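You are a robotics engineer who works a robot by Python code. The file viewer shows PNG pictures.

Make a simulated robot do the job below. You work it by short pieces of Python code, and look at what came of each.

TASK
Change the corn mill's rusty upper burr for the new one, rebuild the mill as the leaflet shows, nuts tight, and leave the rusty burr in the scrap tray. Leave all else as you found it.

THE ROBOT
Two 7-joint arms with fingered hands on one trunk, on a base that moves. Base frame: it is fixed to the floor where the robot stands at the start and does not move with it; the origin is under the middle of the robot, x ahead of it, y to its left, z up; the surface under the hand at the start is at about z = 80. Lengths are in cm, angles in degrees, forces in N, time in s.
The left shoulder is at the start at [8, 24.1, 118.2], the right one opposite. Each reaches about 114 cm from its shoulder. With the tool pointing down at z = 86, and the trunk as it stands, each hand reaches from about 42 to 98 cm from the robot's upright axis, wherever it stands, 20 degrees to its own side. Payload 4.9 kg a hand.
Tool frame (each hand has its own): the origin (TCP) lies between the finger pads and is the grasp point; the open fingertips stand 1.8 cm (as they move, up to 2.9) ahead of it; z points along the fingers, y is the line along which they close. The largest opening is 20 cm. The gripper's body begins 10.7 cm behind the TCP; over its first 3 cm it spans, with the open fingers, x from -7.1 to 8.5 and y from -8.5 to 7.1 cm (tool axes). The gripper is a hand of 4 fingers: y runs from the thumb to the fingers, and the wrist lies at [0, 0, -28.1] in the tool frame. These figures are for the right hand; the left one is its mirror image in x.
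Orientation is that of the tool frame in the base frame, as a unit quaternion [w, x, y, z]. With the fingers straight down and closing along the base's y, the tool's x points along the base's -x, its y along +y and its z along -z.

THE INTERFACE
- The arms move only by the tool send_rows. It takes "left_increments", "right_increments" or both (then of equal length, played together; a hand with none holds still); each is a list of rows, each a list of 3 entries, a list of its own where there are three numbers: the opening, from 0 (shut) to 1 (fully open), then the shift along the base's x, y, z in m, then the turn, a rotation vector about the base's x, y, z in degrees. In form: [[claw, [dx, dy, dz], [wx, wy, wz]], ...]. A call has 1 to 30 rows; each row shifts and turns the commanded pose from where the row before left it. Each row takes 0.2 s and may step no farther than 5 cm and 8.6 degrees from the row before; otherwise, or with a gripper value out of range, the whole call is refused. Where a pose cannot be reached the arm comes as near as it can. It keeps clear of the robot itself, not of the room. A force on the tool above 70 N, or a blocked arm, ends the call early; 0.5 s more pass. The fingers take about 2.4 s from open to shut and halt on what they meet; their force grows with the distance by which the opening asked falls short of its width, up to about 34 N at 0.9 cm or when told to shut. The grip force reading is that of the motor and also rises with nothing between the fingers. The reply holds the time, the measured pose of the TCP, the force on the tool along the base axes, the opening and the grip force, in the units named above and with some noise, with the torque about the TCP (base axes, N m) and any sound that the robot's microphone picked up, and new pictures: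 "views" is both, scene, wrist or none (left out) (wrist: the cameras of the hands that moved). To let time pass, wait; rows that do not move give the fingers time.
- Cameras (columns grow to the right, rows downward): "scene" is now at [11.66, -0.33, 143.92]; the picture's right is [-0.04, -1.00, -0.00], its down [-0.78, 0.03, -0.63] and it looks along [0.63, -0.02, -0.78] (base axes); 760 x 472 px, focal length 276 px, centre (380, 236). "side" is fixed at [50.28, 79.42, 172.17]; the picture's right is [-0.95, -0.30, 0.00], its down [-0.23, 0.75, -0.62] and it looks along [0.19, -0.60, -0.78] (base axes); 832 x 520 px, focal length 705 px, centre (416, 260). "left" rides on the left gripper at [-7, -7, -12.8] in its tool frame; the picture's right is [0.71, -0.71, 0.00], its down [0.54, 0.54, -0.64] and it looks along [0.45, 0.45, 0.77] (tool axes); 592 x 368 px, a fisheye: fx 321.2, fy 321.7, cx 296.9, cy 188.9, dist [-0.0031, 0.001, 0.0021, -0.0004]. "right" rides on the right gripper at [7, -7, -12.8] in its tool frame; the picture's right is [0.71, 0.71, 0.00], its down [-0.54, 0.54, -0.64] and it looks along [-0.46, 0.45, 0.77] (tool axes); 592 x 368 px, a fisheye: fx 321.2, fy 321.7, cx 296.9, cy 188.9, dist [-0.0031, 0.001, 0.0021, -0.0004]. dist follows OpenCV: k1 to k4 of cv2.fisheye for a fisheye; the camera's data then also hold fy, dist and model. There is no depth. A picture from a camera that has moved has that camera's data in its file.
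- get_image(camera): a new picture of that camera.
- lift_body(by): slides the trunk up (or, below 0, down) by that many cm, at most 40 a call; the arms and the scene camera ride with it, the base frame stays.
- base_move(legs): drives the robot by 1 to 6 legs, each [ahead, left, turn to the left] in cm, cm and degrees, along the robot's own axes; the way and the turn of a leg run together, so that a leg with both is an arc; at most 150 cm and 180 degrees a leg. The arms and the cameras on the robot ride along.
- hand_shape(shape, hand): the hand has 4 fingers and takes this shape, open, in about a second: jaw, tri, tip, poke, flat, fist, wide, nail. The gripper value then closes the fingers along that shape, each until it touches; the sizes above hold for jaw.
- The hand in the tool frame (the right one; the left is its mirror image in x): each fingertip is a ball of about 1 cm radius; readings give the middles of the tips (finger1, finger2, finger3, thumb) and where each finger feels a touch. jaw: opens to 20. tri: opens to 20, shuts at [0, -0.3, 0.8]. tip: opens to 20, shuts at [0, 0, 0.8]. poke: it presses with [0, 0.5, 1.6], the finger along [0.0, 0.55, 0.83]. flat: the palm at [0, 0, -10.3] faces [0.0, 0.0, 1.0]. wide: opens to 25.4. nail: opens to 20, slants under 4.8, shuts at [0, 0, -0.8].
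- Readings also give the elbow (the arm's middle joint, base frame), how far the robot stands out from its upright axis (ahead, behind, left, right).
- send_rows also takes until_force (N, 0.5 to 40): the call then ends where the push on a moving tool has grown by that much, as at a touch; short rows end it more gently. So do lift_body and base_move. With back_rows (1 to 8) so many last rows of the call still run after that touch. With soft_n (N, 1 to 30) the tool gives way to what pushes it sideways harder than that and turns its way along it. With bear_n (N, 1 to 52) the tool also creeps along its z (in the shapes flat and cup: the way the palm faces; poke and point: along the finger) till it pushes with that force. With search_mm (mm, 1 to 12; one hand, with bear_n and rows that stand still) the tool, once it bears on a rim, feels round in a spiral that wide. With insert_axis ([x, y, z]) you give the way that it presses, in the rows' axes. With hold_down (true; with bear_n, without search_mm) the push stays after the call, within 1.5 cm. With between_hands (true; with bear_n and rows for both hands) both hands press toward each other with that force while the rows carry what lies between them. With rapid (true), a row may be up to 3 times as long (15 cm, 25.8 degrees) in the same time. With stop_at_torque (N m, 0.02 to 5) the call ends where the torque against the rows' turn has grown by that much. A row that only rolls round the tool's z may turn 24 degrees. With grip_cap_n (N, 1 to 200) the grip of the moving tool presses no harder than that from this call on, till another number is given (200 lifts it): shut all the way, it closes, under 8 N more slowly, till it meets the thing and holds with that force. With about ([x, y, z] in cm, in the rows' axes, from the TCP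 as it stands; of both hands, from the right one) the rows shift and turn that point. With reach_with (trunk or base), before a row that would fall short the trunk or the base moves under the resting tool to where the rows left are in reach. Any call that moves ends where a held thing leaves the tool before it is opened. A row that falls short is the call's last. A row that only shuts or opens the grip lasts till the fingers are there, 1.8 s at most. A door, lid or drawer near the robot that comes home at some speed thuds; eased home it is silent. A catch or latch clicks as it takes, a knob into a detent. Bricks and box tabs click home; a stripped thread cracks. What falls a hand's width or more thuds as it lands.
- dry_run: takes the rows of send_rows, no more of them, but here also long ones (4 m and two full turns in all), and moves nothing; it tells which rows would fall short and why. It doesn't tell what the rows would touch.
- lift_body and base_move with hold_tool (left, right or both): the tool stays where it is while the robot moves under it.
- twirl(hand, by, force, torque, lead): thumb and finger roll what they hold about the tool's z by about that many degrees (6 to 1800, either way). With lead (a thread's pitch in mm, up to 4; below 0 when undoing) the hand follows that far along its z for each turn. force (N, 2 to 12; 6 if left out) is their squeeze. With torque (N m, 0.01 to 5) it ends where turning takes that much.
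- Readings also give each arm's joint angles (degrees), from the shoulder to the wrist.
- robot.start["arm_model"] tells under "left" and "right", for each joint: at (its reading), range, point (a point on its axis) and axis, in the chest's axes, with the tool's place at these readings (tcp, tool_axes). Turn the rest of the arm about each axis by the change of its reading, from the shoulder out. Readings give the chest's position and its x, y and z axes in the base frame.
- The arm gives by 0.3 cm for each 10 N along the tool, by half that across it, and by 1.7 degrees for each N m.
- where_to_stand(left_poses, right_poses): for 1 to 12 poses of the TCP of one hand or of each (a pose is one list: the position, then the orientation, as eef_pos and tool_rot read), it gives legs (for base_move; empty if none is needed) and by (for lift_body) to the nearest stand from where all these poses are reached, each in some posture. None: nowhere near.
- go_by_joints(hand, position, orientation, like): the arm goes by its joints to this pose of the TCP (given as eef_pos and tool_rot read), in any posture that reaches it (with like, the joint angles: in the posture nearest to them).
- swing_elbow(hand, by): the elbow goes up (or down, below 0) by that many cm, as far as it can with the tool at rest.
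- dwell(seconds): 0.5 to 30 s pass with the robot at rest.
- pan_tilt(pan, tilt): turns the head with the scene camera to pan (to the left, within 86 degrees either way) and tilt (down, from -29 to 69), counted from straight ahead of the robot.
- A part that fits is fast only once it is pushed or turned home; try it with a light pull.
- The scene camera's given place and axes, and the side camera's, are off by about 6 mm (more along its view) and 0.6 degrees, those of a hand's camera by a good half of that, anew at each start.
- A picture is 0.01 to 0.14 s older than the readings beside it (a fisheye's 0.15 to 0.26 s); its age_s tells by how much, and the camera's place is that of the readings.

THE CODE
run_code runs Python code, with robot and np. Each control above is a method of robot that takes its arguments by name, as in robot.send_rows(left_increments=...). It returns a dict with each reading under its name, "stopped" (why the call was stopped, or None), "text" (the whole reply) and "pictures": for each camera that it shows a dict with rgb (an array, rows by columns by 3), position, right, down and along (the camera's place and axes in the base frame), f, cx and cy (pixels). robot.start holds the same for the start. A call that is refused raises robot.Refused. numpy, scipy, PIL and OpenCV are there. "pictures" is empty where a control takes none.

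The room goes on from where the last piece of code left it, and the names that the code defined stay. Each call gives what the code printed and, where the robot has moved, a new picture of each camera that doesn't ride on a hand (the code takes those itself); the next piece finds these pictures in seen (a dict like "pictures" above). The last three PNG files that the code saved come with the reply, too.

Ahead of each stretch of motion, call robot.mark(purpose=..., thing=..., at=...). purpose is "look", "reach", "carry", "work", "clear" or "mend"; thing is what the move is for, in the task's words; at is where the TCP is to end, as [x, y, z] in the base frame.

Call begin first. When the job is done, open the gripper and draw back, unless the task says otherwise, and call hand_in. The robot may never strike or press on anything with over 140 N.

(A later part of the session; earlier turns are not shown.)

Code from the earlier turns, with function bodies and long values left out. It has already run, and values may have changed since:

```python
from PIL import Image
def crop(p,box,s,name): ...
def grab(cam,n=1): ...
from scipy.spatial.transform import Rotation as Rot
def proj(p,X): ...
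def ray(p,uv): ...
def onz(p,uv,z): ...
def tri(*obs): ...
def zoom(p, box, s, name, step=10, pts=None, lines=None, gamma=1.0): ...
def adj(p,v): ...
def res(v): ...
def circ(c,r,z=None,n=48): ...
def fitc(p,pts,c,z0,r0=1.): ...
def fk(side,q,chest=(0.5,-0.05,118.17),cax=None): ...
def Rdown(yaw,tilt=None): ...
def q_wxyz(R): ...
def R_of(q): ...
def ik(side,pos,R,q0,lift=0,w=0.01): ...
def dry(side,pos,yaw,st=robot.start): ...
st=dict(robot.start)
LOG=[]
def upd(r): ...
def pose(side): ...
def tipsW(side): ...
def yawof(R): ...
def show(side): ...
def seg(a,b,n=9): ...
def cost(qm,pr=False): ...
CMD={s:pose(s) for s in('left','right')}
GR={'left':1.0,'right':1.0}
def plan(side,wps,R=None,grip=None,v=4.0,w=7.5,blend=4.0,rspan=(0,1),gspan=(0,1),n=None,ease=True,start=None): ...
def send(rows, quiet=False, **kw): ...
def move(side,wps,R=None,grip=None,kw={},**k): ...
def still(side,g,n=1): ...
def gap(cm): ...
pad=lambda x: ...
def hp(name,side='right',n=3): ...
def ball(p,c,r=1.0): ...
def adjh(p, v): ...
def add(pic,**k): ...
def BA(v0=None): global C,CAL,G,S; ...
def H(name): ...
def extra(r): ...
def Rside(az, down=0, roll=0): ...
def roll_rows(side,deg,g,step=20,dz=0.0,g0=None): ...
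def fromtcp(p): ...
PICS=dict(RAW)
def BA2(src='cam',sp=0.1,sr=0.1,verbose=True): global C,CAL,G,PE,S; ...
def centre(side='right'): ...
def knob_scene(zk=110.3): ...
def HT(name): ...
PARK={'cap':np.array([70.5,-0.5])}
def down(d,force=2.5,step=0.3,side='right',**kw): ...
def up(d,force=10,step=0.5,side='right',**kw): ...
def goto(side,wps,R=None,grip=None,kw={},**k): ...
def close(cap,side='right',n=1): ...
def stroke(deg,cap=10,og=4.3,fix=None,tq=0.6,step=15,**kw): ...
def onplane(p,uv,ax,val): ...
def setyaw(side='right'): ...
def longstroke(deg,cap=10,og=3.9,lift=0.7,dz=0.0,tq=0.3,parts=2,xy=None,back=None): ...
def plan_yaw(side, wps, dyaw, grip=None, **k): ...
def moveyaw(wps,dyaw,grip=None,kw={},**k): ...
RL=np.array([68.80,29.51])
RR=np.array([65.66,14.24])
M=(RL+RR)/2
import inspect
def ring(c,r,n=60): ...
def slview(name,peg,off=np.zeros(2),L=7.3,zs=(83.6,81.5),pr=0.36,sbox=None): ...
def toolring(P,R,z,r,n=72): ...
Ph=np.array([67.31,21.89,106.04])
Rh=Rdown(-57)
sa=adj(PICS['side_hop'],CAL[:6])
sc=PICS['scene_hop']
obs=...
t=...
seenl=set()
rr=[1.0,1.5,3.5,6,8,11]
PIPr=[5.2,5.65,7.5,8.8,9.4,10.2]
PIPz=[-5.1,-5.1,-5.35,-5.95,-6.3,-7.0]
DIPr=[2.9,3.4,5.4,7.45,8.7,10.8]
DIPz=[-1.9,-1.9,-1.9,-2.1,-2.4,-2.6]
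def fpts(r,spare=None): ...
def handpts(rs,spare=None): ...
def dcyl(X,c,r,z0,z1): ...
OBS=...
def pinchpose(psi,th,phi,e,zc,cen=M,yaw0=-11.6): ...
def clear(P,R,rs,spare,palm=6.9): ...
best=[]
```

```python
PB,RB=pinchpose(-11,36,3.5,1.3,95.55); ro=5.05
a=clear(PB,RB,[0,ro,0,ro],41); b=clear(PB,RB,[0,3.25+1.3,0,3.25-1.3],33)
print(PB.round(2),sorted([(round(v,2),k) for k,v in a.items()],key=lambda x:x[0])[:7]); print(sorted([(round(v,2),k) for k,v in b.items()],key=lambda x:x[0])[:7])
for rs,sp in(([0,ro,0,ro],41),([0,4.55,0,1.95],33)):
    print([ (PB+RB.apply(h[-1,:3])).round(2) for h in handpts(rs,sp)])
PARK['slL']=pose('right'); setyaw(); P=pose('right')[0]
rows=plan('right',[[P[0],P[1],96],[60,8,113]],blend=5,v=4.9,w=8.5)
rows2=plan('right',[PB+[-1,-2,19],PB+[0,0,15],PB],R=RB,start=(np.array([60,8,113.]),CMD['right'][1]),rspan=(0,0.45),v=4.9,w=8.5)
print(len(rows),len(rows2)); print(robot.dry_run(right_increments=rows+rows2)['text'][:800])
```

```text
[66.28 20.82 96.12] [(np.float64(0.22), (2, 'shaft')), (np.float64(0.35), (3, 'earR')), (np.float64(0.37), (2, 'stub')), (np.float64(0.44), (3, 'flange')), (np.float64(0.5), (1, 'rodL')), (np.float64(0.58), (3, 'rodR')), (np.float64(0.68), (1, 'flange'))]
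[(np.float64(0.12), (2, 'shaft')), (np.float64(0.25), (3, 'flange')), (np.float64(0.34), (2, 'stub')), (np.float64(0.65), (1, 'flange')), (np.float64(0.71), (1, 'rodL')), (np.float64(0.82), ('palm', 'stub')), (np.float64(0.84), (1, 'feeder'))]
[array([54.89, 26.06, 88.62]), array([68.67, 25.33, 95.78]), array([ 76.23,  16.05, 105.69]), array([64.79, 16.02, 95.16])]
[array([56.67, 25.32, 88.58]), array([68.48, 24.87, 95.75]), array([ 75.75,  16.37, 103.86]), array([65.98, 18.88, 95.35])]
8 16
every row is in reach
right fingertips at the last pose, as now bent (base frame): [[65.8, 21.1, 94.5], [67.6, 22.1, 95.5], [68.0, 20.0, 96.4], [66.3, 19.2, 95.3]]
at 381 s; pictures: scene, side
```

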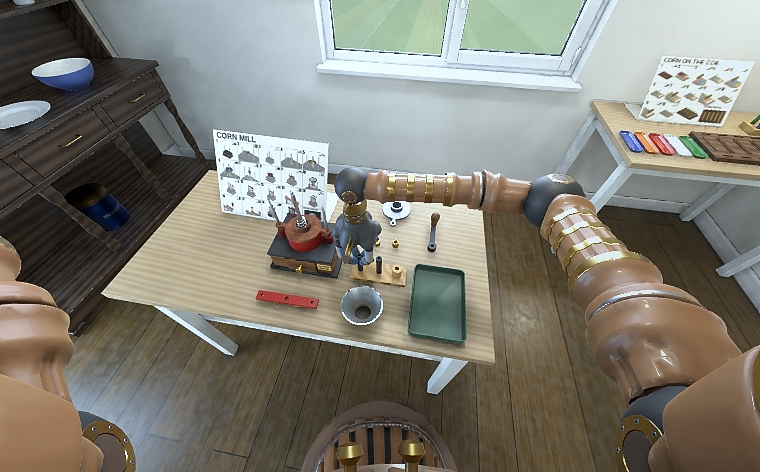

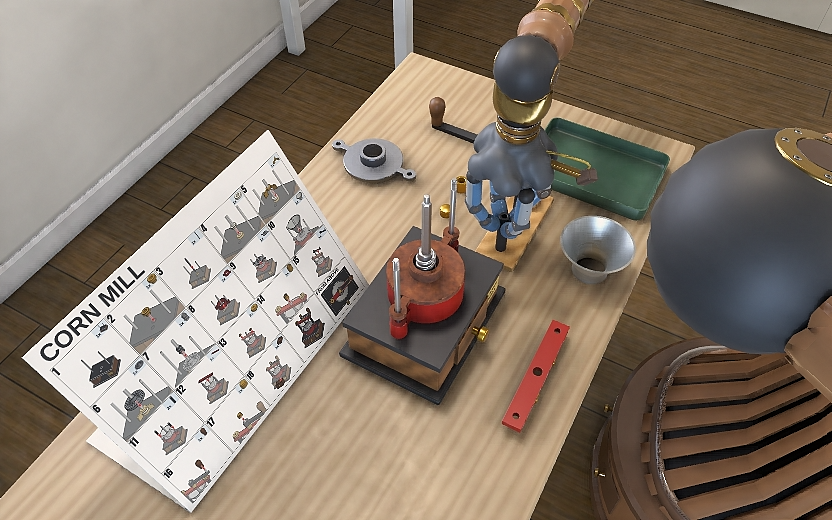

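```python
robot.mark(purpose='clear',thing='left sleeve',at=[P[0],P[1],94])
r=send({'right':still('right',gap(4.2),1)},quiet=True)
r=move('right',[[P[0],P[1],93]],v=2.5,kw=dict(quiet=True))
hp('slL_parked')
robot.mark(purpose='reach',thing='rusty upper burr',at=PB.round(2).tolist())
from scipy.spatial.transform import Slerp
Rm=Slerp([0,1],Rot.concatenate([CMD['right'][1],RB]))(0.55)
r=move('right',[[P[0],P[1],100],[61,11,116]],Rm,gap(9),blend=5,rspan=(0.2,1),gspan=(0.2,1),kw=dict(quiet=True))
r=upd(robot.hand_shape(shape='tip',hand='right')); GR['right']=1.0; show('right')
r=move('right',[PB+[0,0,19.5],PB+[0,0,7.5]],RB,gap(8.1),blend=3.5,rspan=(0,0.5),gspan=(0,0.5),v=2.5)
p=hp('burr_a'); Image.fromarray(p['rgb']).resize((1184,736),Image.BICUBIC).save('a.png')
s=grab('side',4); PICS['s_burr_a']=s; zoom(adj(s,CAL[:6]),(330,130,560,350),4.5,'b.png',step=0,gamma=0.8)
```

```text
right t 386.6 pos [ 61.09  11.02 116.03] yaw -40.1 z [ 0.308 -0.151 -0.939] F [0.2, -0.5, -0.1] T [0.02, 0.01, -0.02] gap 19.24 grip 0.1 stop None
   tips [[13.74, 0.01, -0.67], [0.0, 10.86, 0.81], [-13.77, 0.02, -0.73], [-0.04, -10.85, 0.87]] q [8.7, 101.1, -87.7, 104.1, 83.9, -99.8, 43.4] {}
right t 389.6 pos [ 66.5   20.82 103.62] yaw -25.5 z [ 0.562 -0.188 -0.805] F [-0.5, -0.1, -0.6] T [0.01, -0.01, -0.01] gap 8.18 grip 0.0 stop None
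   tips [[14.56, 0.03, -1.16], [-0.05, 4.81, 0.75], [-14.14, 0.0, -0.92], [0.02, -5.1, 0.78]] q [-7.1, 95.8, -104.7, 92.5, 63.0, -92.7, 35.9] {}
   cmd-meas [-0.22  0.   -0.  ]
    ["right joints allow a turn about the tool's z of: [160.0, -210.0]"]
at 390 s; pictures: scene, side, a.png, b.png
```

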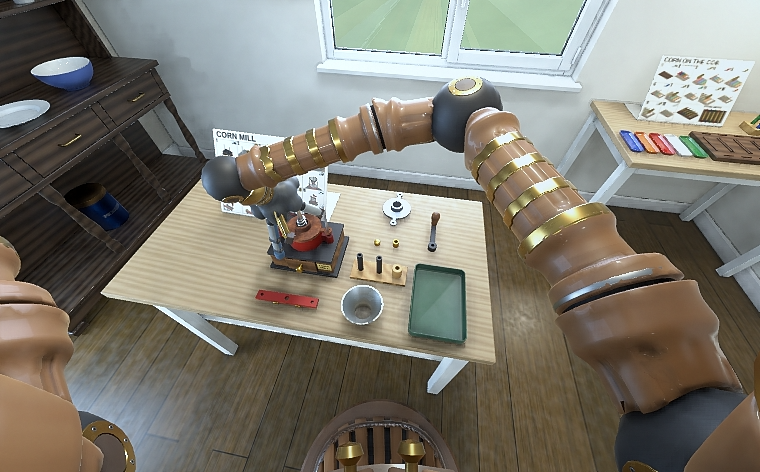

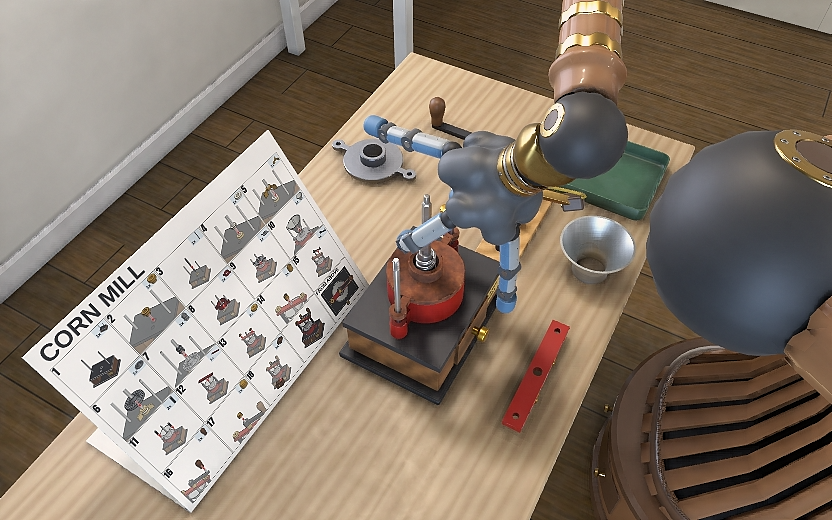

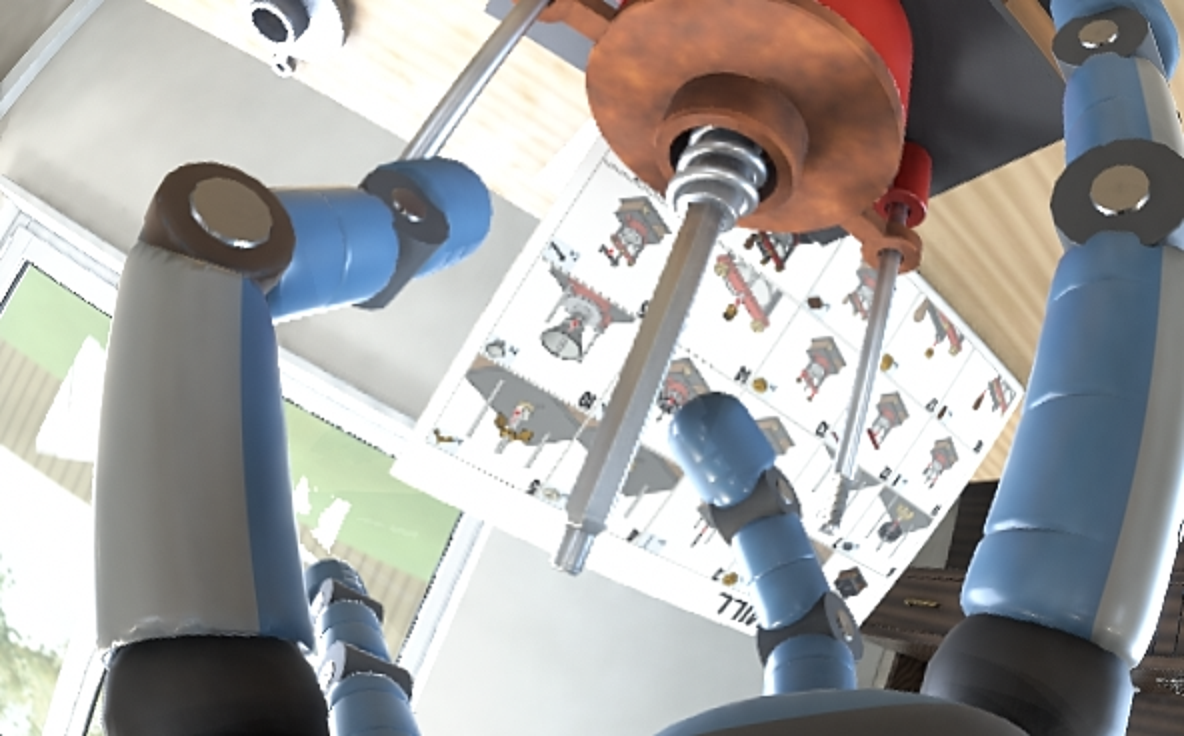

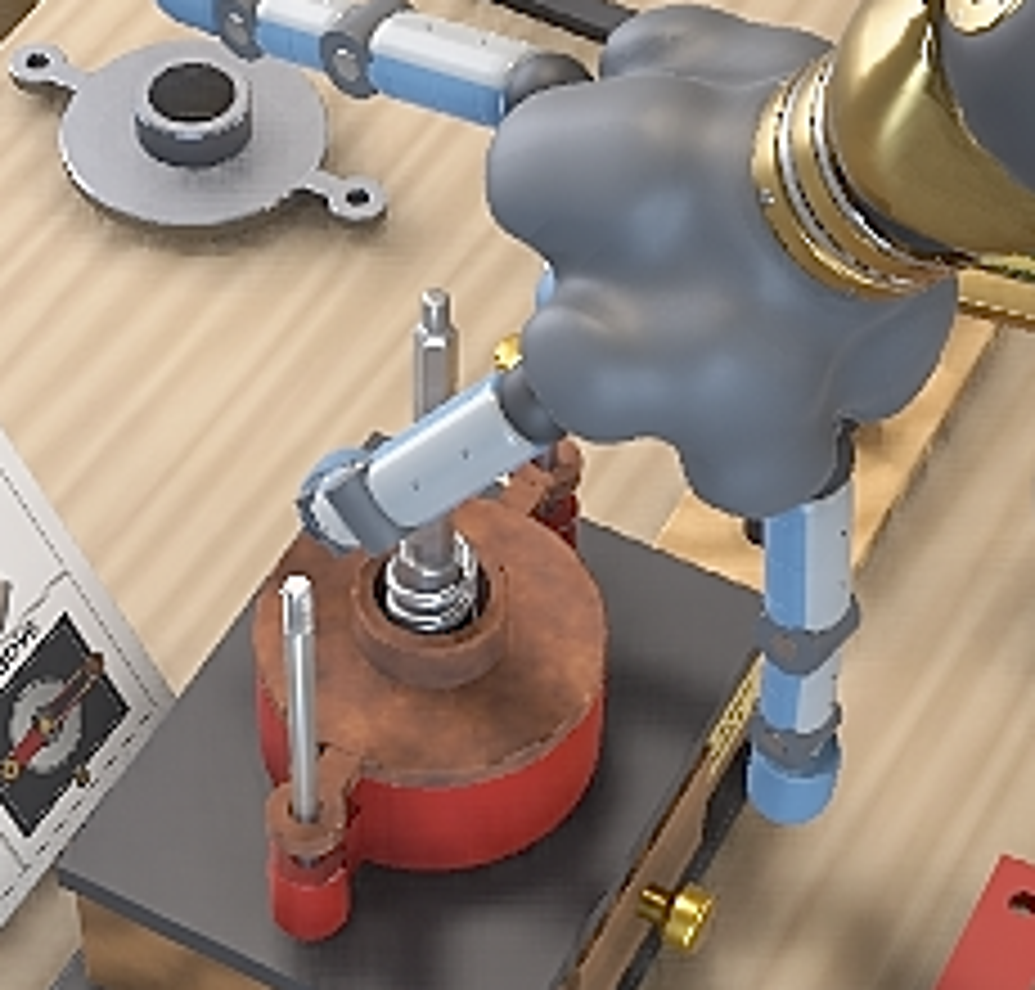

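```python
t=HT('burr_a')
ln=[ring([M[0],M[1],94.1],5.37),ring([M[0],M[1],96.0],2.375),ring([M[0],M[1],94.1],2.375),ring([M[0],M[1],108.9],0.35),ring([RL[0],RL[1],94.1],1.1),ring([RL[0],RL[1],104.55],0.4)]
zoom(t,(270,0,480,150),6,'a.png',step=10,lines=ln)
zoom(t,(260,200,450,300),6,'b.png',step=10,lines=ln)
```

```text
at 390 s; pictures: a.png, b.png
```

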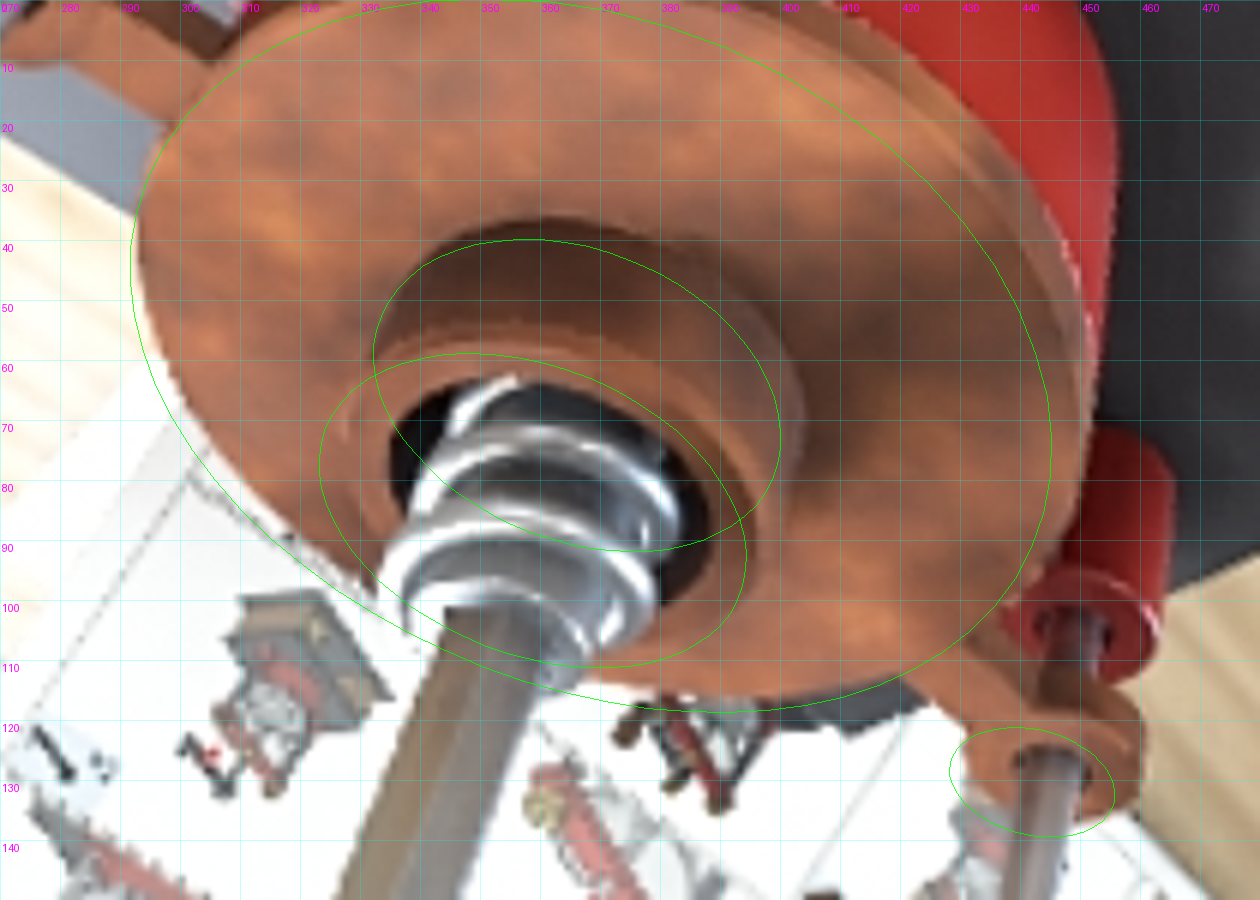

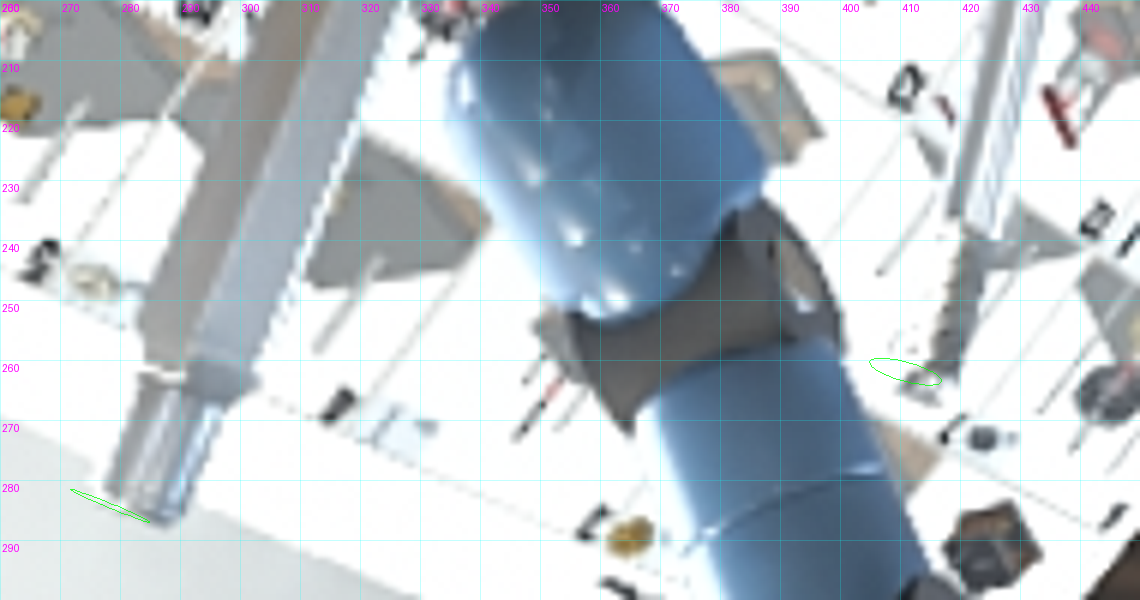

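```python
from scipy.optimize import least_squares
X=np.array([[M[0],M[1],108.9],[RL[0],RL[1],94.1],[RL[0],RL[1],104.55],[M[0],M[1],94.1],[M[0],M[1],96.0]])
q0=proj(t,X); obsd=q0+np.array([[5.5,0.3],[3.5,-2],[3,0],[2.8,-2.6],[3,-3.2]])
f=least_squares(lambda d:(proj(t,X+d)-obsd).ravel(),np.zeros(3)); print(f.x.round(2),f.fun.round(1))
dB=f.x*np.array([0.8,0.8,0.5])
r=goto('right',[PB+dB+[0,0,5.0]],RB,v=1.0,kw=dict(until_force=3))
if not r['stopped']:
    r=down(3.5,force=3,step=0.5)
p=hp('burr_b'); Image.fromarray(p['rgb']).resize((1184,736),Image.BICUBIC).save('a.png')
s=grab('side',4); PICS['s_burr_b']=s; zoom(adj(s,CAL[:6]),(330,130,560,350),4.5,'b.png',step=0,gamma=0.8)
```

```text
[-0.3   0.11 -0.07] [-1.8 -0.5 -0.   0.5  1.2 -0.7  0.7  0.3  0.6  0.9]
right t 391.1 pos [ 65.91  20.82 101.11] yaw -25.2 z [ 0.563 -0.174 -0.808] F [0.1, -0.1, 0.8] T [0.0, -0.01, 0.02] gap 8.07 grip 0.1 stop None
   tips [[14.52, -0.07, -1.27], [0.02, 4.96, 0.73], [-14.53, -0.05, -1.19], [0.02, -5.1, 0.78]] q [-7.3, 93.8, -106.3, 92.8, 61.0, -91.2, 37.3] {}
   cmd-meas [ 0.13  0.09 -0.03]
    ["right joints allow a turn about the tool's z of: [160.0, -210.0]"]
right t 392.9 pos [65.93 20.78 97.59] yaw -25.3 z [ 0.562 -0.175 -0.809] F [-0.3, 0.3, 0.4] T [-0.01, -0.01, -0.01] gap 8.07 grip 0.1 stop None
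   tips [[14.52, -0.07, -1.27], [0.02, 4.96, 0.73], [-14.53, -0.05, -1.19], [0.02, -5.1, 0.78]] q [-7.8, 90.9, -107.8, 91.6, 58.4, -90.1, 38.1] {}
   cmd-meas [ 0.11  0.13 -0.01]
    ["right joints allow a turn about the tool's z of: [200.0, -220.0]"]
at 393 s; pictures: scene, side, a.png, b.png
```

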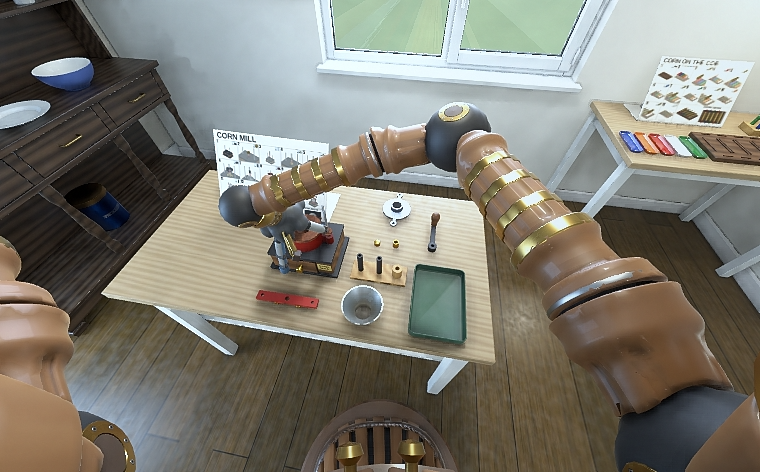

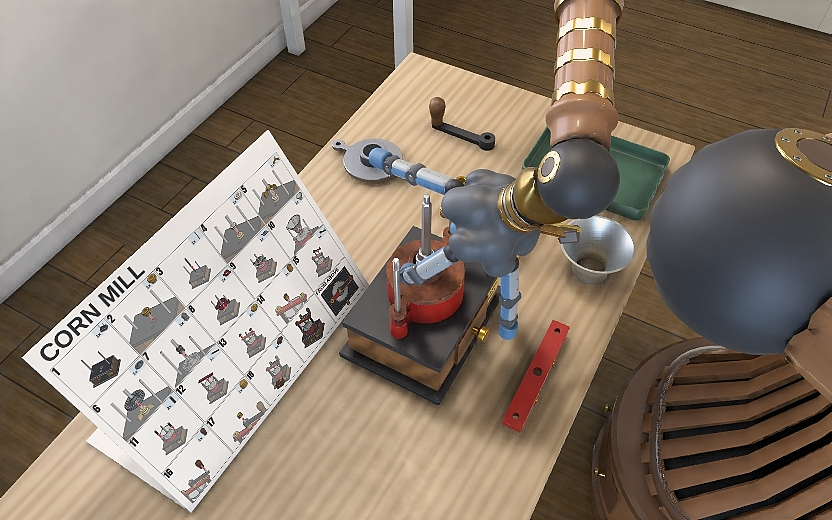

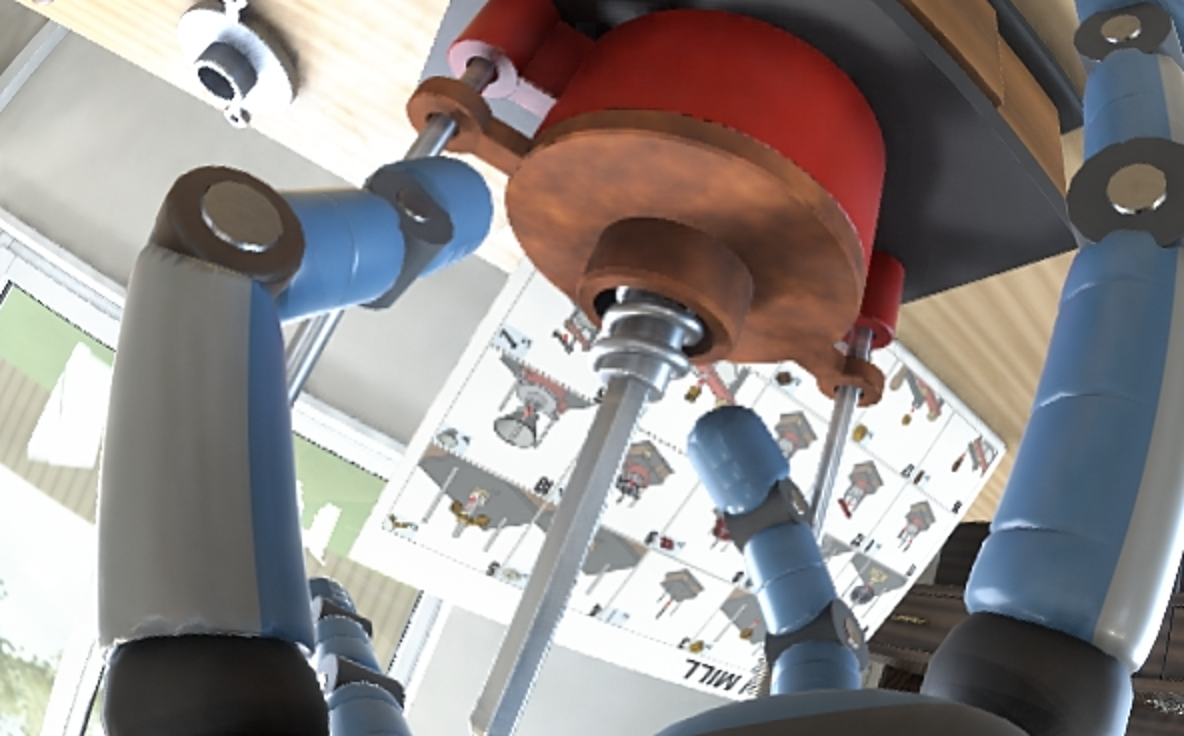

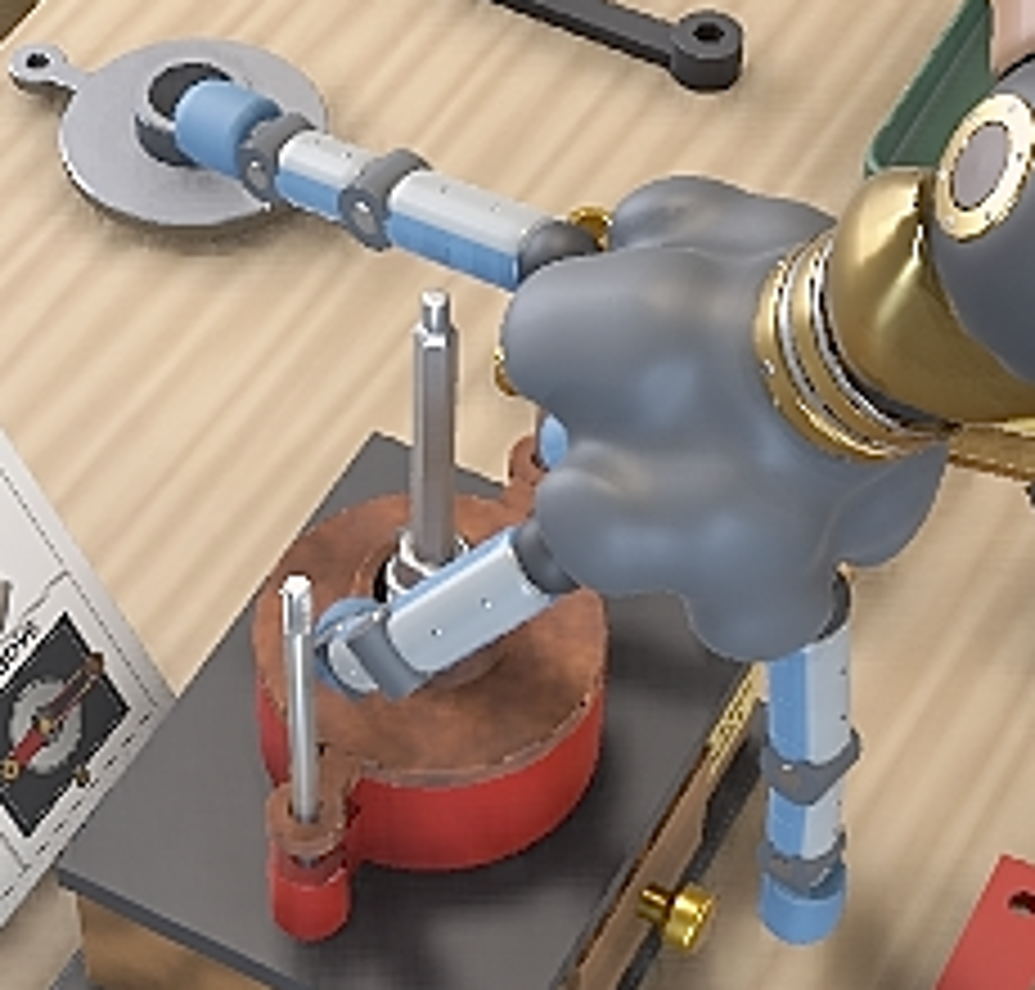

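```python
t=HT('burr_b')
ln=[ring([M[0],M[1],94.1],5.37),ring([M[0],M[1],96.0],2.375),ring([M[0],M[1],94.1],2.375),ring([M[0],M[1],108.9],0.35),ring([RL[0],RL[1],94.1],1.1),ring([RR[0],RR[1],94.1],1.1),np.array([[M[0],M[1],z] for z in np.linspace(96,108,20)])]
P,R=pose('right'); tips=P+R.apply(np.array(st['right_fingertips']))
print(tips.round(2))
zoom(t,(180,20,460,250),4.5,'a.png',step=10,lines=ln,pts=tips[[1,3]])
print(PICS['burr_b']['position'],P+R.apply([7,-7,-12.8]),PICS['burr_a']['position'],PICS['burr_a']['tcp'][0]+PICS['burr_a']['tcp'][1].apply([7,-7,-12.8]))
```

```text
[[ 54.54  25.97  90.13]
 [ 68.22  25.23  97.32]
 [ 75.9   15.9  107.04]
 [ 64.4   15.95  96.61]]
[ 50.96  19.02 103.5 ] [ 50.92802734  18.99121291 103.38491648] [ 51.42  19.1  109.54] [ 51.46521485  19.23968485 109.39042802]
at 393 s; pictures: a.png
```

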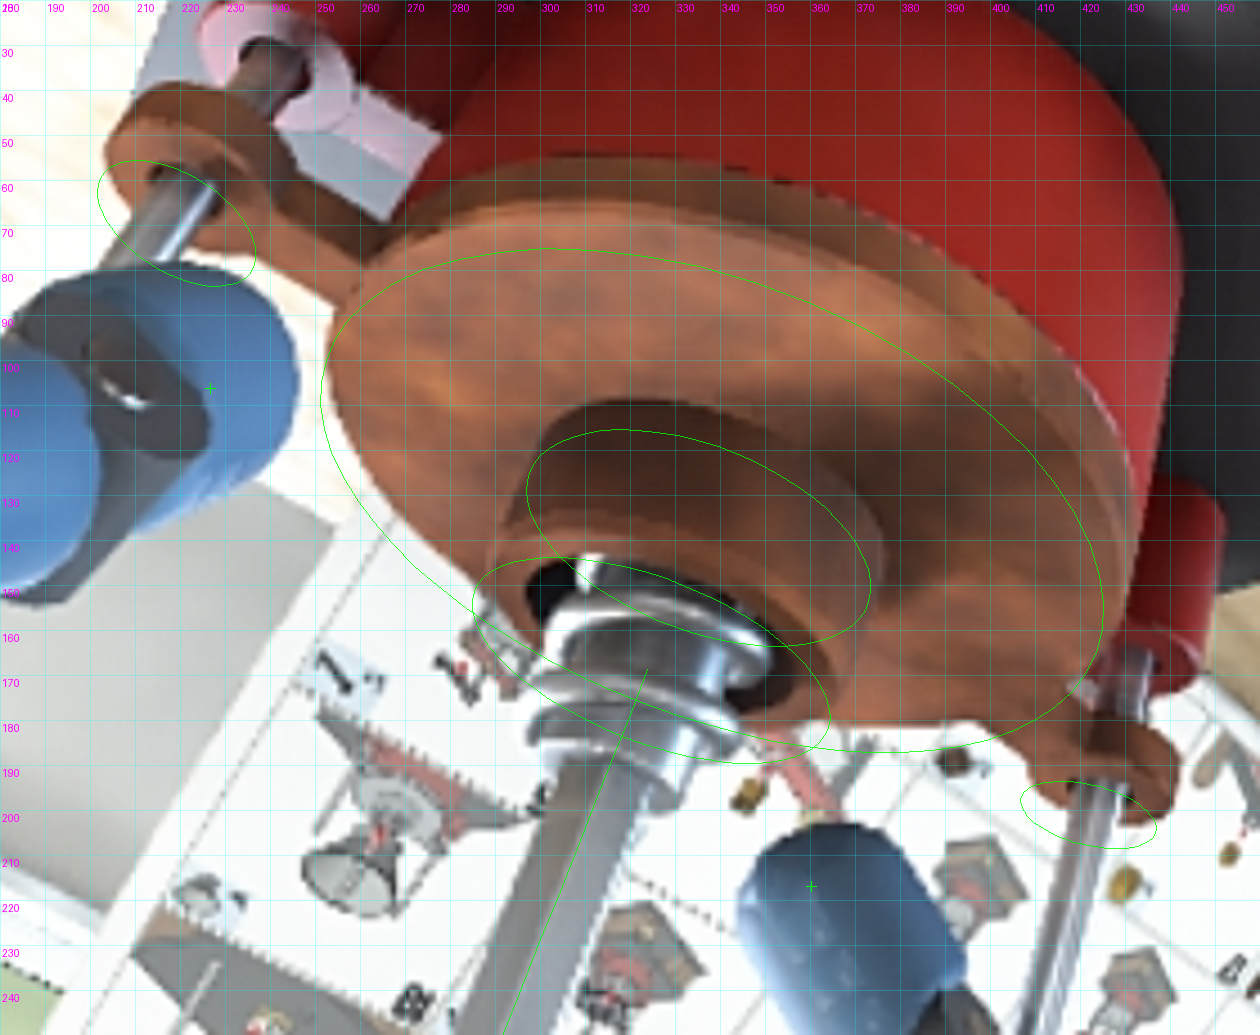

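```python
ims=[]
for n in ['burr_b','burr_a','slR_up','slL_up','hop_up']:
    t=HT(n); u,v=proj(t,[[M[0],M[1],94.5]])[0]
    z0=93.65
    ln=[ring([M[0],M[1],z0],5.37),ring([M[0],M[1],z0+1.9],2.375),ring([M[0],M[1],z0+1.9],1.73),ring([M[0],M[1],z0],2.375),ring([RL[0],RL[1],z0],1.1),ring([RR[0],RR[1],z0],1.1)]
    if n=='burr_b': zoom(t,(180,20,460,250),4.5,'a.png',step=10,lines=ln)
    elif n!='burr_a': ims.append(zoom(t,(u-100,0,u+100,110),5,None,step=10,lines=ln))
im=Image.new('RGB',(1000,1100)); im.paste(ims[0],(0,0)); im.paste(ims[1],(0,550)); im.save('b.png')
```

```text
at 393 s; pictures: a.png, b.png
```

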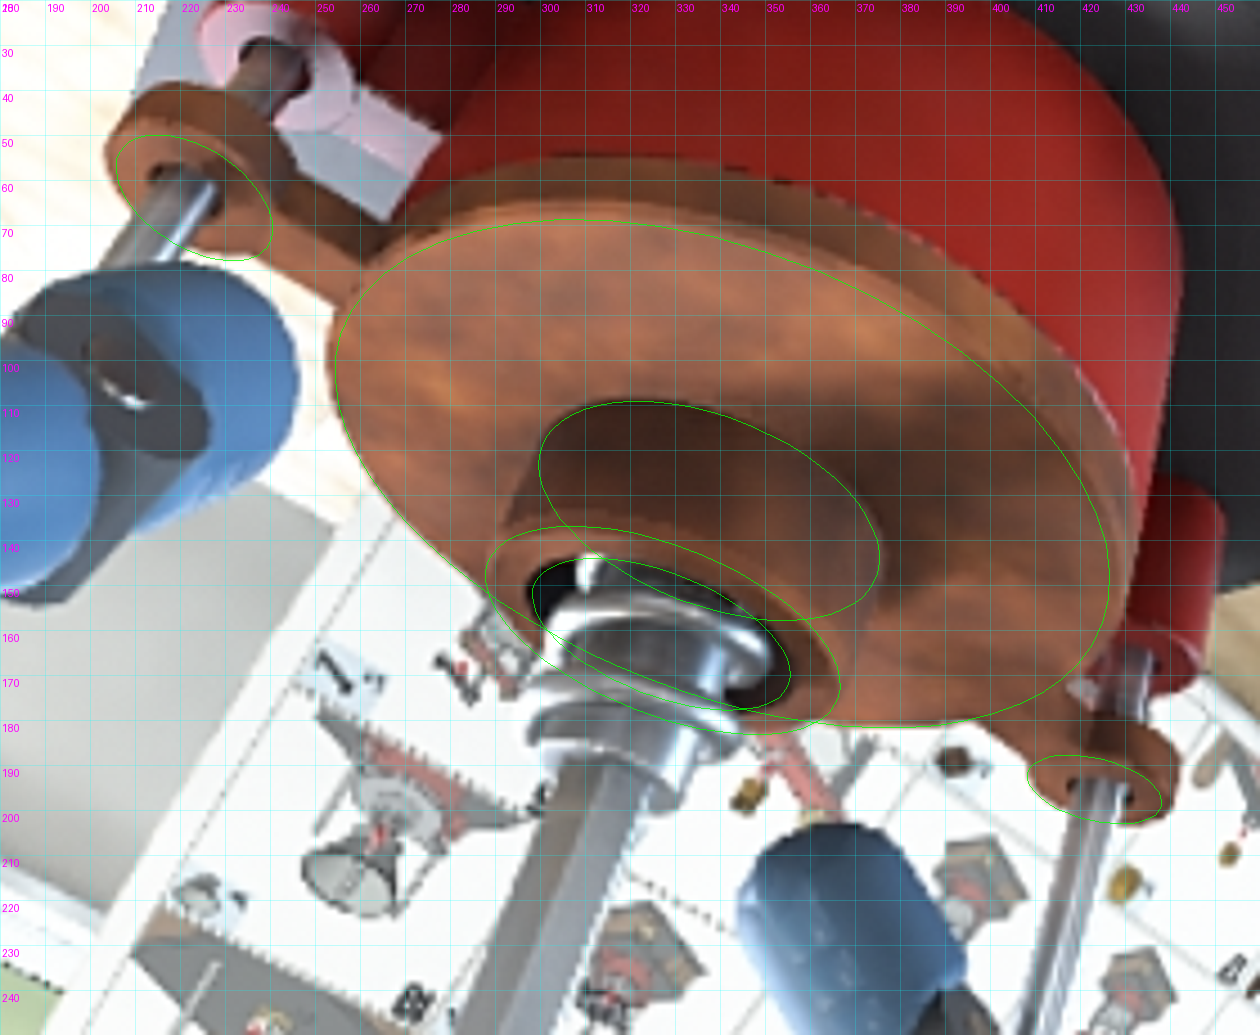

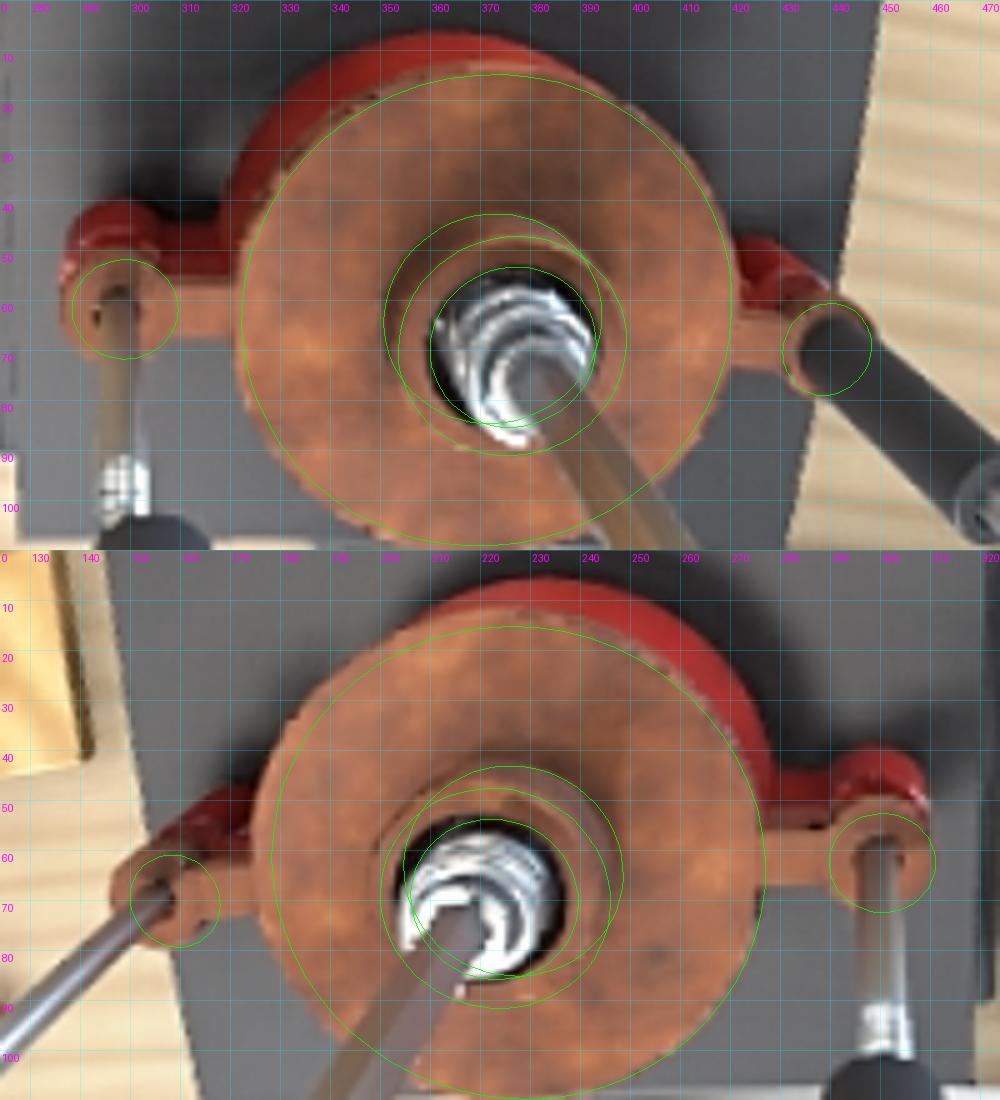

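```python
for k in('earL','earR','flange'): OBS[k]=OBS[k][:3]+(93.65,)
PB,RB=pinchpose(-11,36,3.5,1.3,95.1); print(PB.round(2))
r=goto('right',[PB+[0.05,0.05,1.3],PB+[0.05,0.05,0]],RB,v=0.5,blend=0.3,kw=dict(until_force=3))
P,R=pose('right'); print((P+R.apply(np.array(st['right_fingertips']))).round(2))
if not r['stopped']:
    r=close(6); P,R=pose('right'); print((P+R.apply(np.array(st['right_fingertips']))).round(2))
p=hp('burr_c'); Image.fromarray(p['rgb']).resize((1184,736),Image.BICUBIC).save('a.png')
s=grab('side',4); PICS['s_burr_c']=s; zoom(adj(s,CAL[:6]),(330,130,560,350),4.5,'b.png',step=0,gamma=0.8)
```

```text
[66.28 20.82 95.67]
right t 394.6 pos [66.36 20.83 95.76] yaw -25.2 z [ 0.563 -0.174 -0.808] F [-1.0, 0.4, 1.0] T [-0.05, 0.06, 0.01] gap 8.07 grip 0.0 stop None
   tips [[14.52, -0.07, -1.27], [0.02, 4.96, 0.73], [-14.53, -0.05, -1.19], [-0.01, -5.0, 0.79]] q [-8.4, 89.7, -109.2, 89.9, 57.3, -88.6, 38.2] {'right_touch': [None, None, None, [-0.01, -5.32, 1.88]]}
   cmd-meas [-0.03  0.04 -0.09]
    ["right joints allow a turn about the tool's z of: [200.0, -220.0]"]
[[ 54.97  25.99  88.27]
 [ 68.64  25.28  95.49]
 [ 76.33  15.98 105.23]
 [ 64.91  16.08  94.8 ]]
right t 396.1 pos [66.35 20.84 95.8 ] yaw -25.2 z [ 0.561 -0.18  -0.808] F [-0.5, -0.6, 1.4] T [-0.13, 0.06, -0.04] gap 6.22 grip 5.9 stop None
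   tips [[13.63, -0.01, -0.59], [-0.09, 4.28, 0.81], [-13.47, -0.02, -0.37], [-0.03, -4.08, 0.86]] q [-8.5, 89.7, -109.1, 89.7, 57.5, -88.7, 38.1] {'right_touch': [None, [0.01, 3.54, 0.79], None, [0.37, -4.16, 1.93]]}
   cmd-meas [-0.02  0.03 -0.13]
    ["right joints allow a turn about the tool's z of: [200.0, -220.0]"]
[[ 56.02  25.64  88.29]
 [ 68.52  24.6   95.46]
 [ 76.01  16.24 103.99]
 [ 65.29  16.92  94.87]]
at 396 s; pictures: scene, side, a.png, b.png
```

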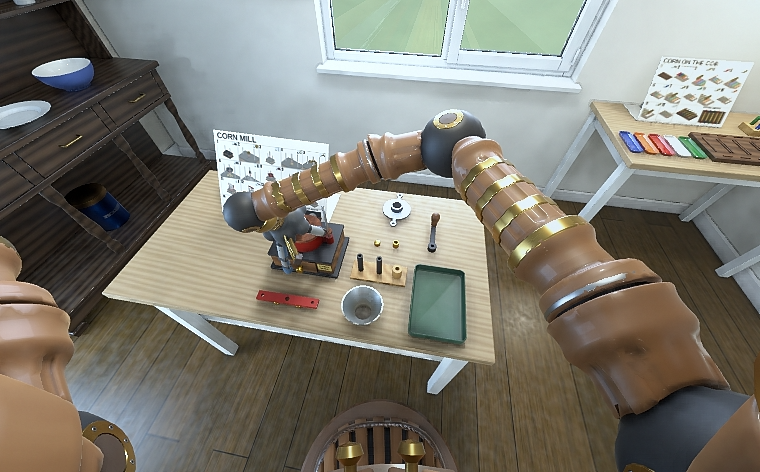

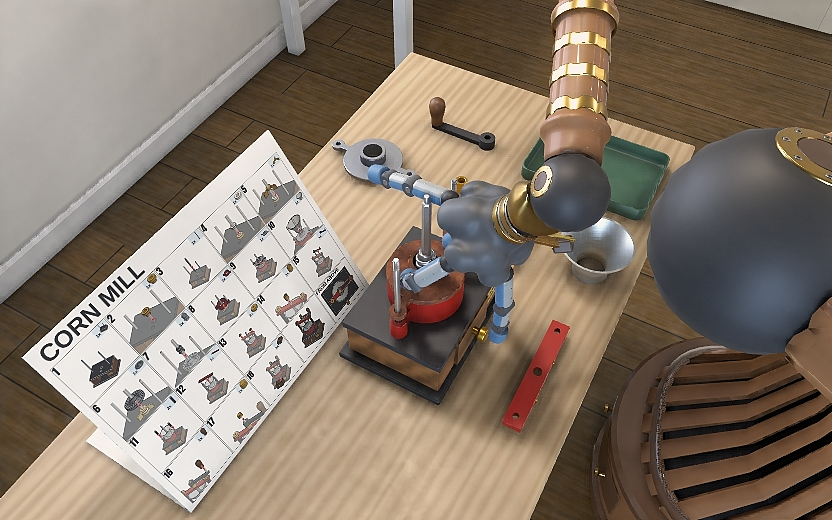

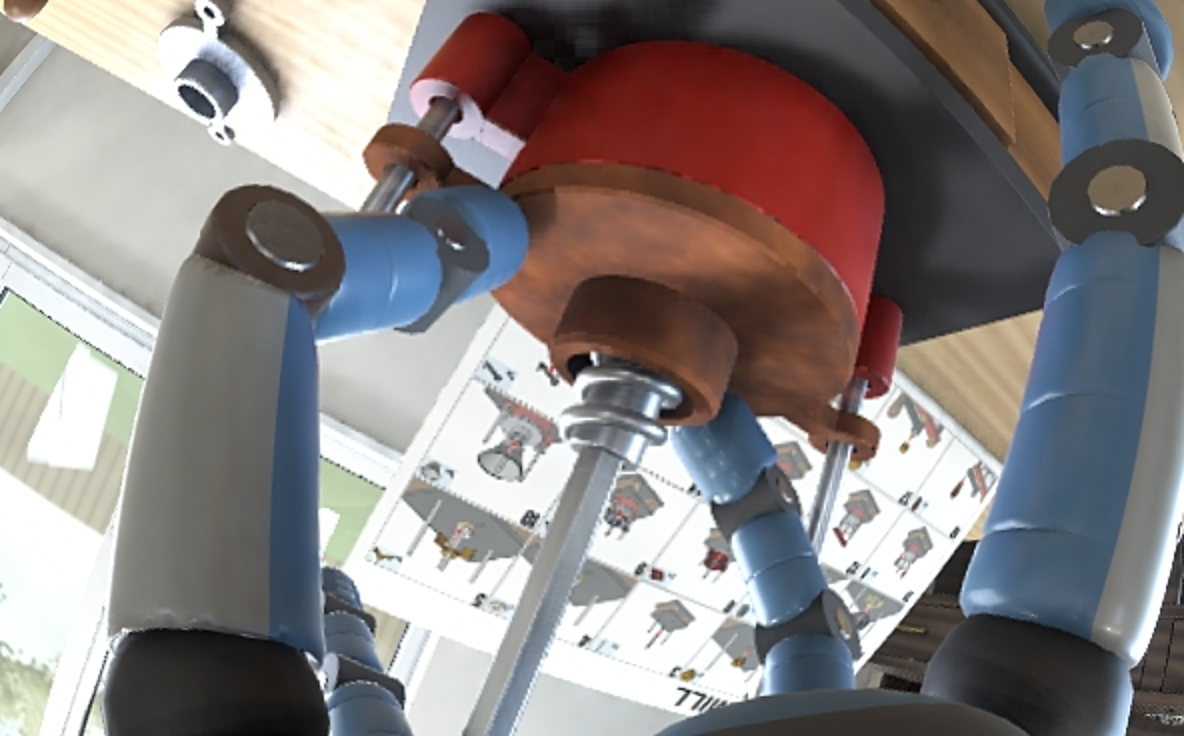

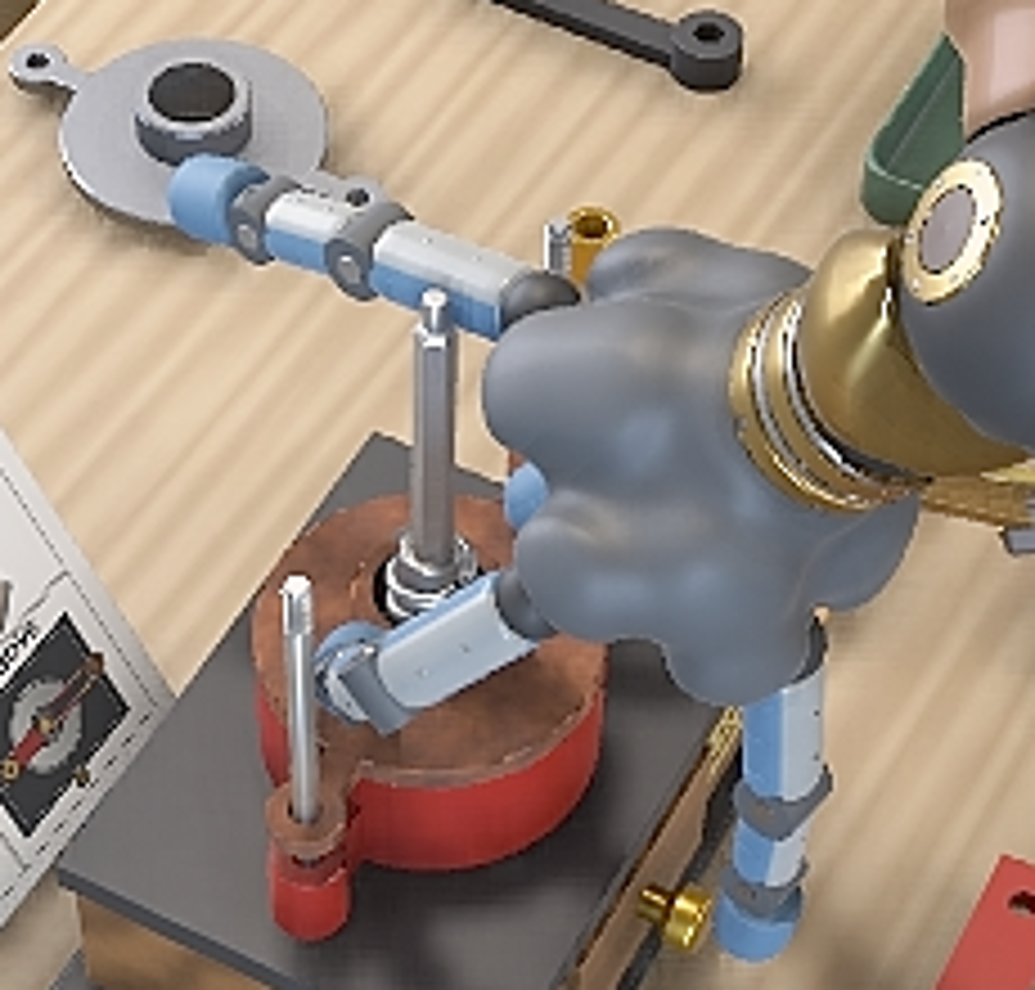

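```python
rows=[[0.0,[0,0,0.0011],[0,0,0]],[0.0,[0,0,0.0011],[0,0,0]]]+still('right',0.0,5)
r=send({'right':rows},grip_cap_n=6)
def wt(side='right'):
    P,R=pose(side); print('tips',(P+R.apply(np.array(st[side+'_fingertips']))).round(2).tolist())
    tc=LOG[-1].get(side+'_touch')
    if tc: print('touch',[None if x is None else (P+R.apply(x)).round(2).tolist() for x in tc])
wt()
p=hp('burr_d'); Image.fromarray(p['rgb']).resize((1184,736),Image.BICUBIC).save('a.png')
```

```text
right t 397.6 pos [66.28 20.78 95.75] yaw -25.3 z [ 0.563 -0.177 -0.807] F [-0.1, 0.0, -3.0] T [-0.03, 0.09, -0.07] gap 6.22 grip 6.0 stop None
   tips [[11.56, -0.06, 0.59], [-0.09, 4.28, 0.81], [-11.47, 0.02, 0.6], [-0.03, -4.08, 0.86]] q [-8.4, 89.7, -109.0, 89.9, 57.5, -88.7, 38.2] {'right_touch': [None, [0.03, 3.48, 0.74], None, [0.44, -4.2, 1.97]]}
   cmd-meas [0.05 0.09 0.14]
    ["right joints allow a turn about the tool's z of: [200.0, -220.0]"]
tips [[58.13, 24.62, 88.49], [68.44, 24.55, 95.43], [75.02, 16.72, 102.0], [65.22, 16.86, 94.81]]
touch [None, [68.01, 23.87, 95.36], None, [65.46, 16.71, 93.63]]
at 398 s; pictures: scene, side, a.png
```

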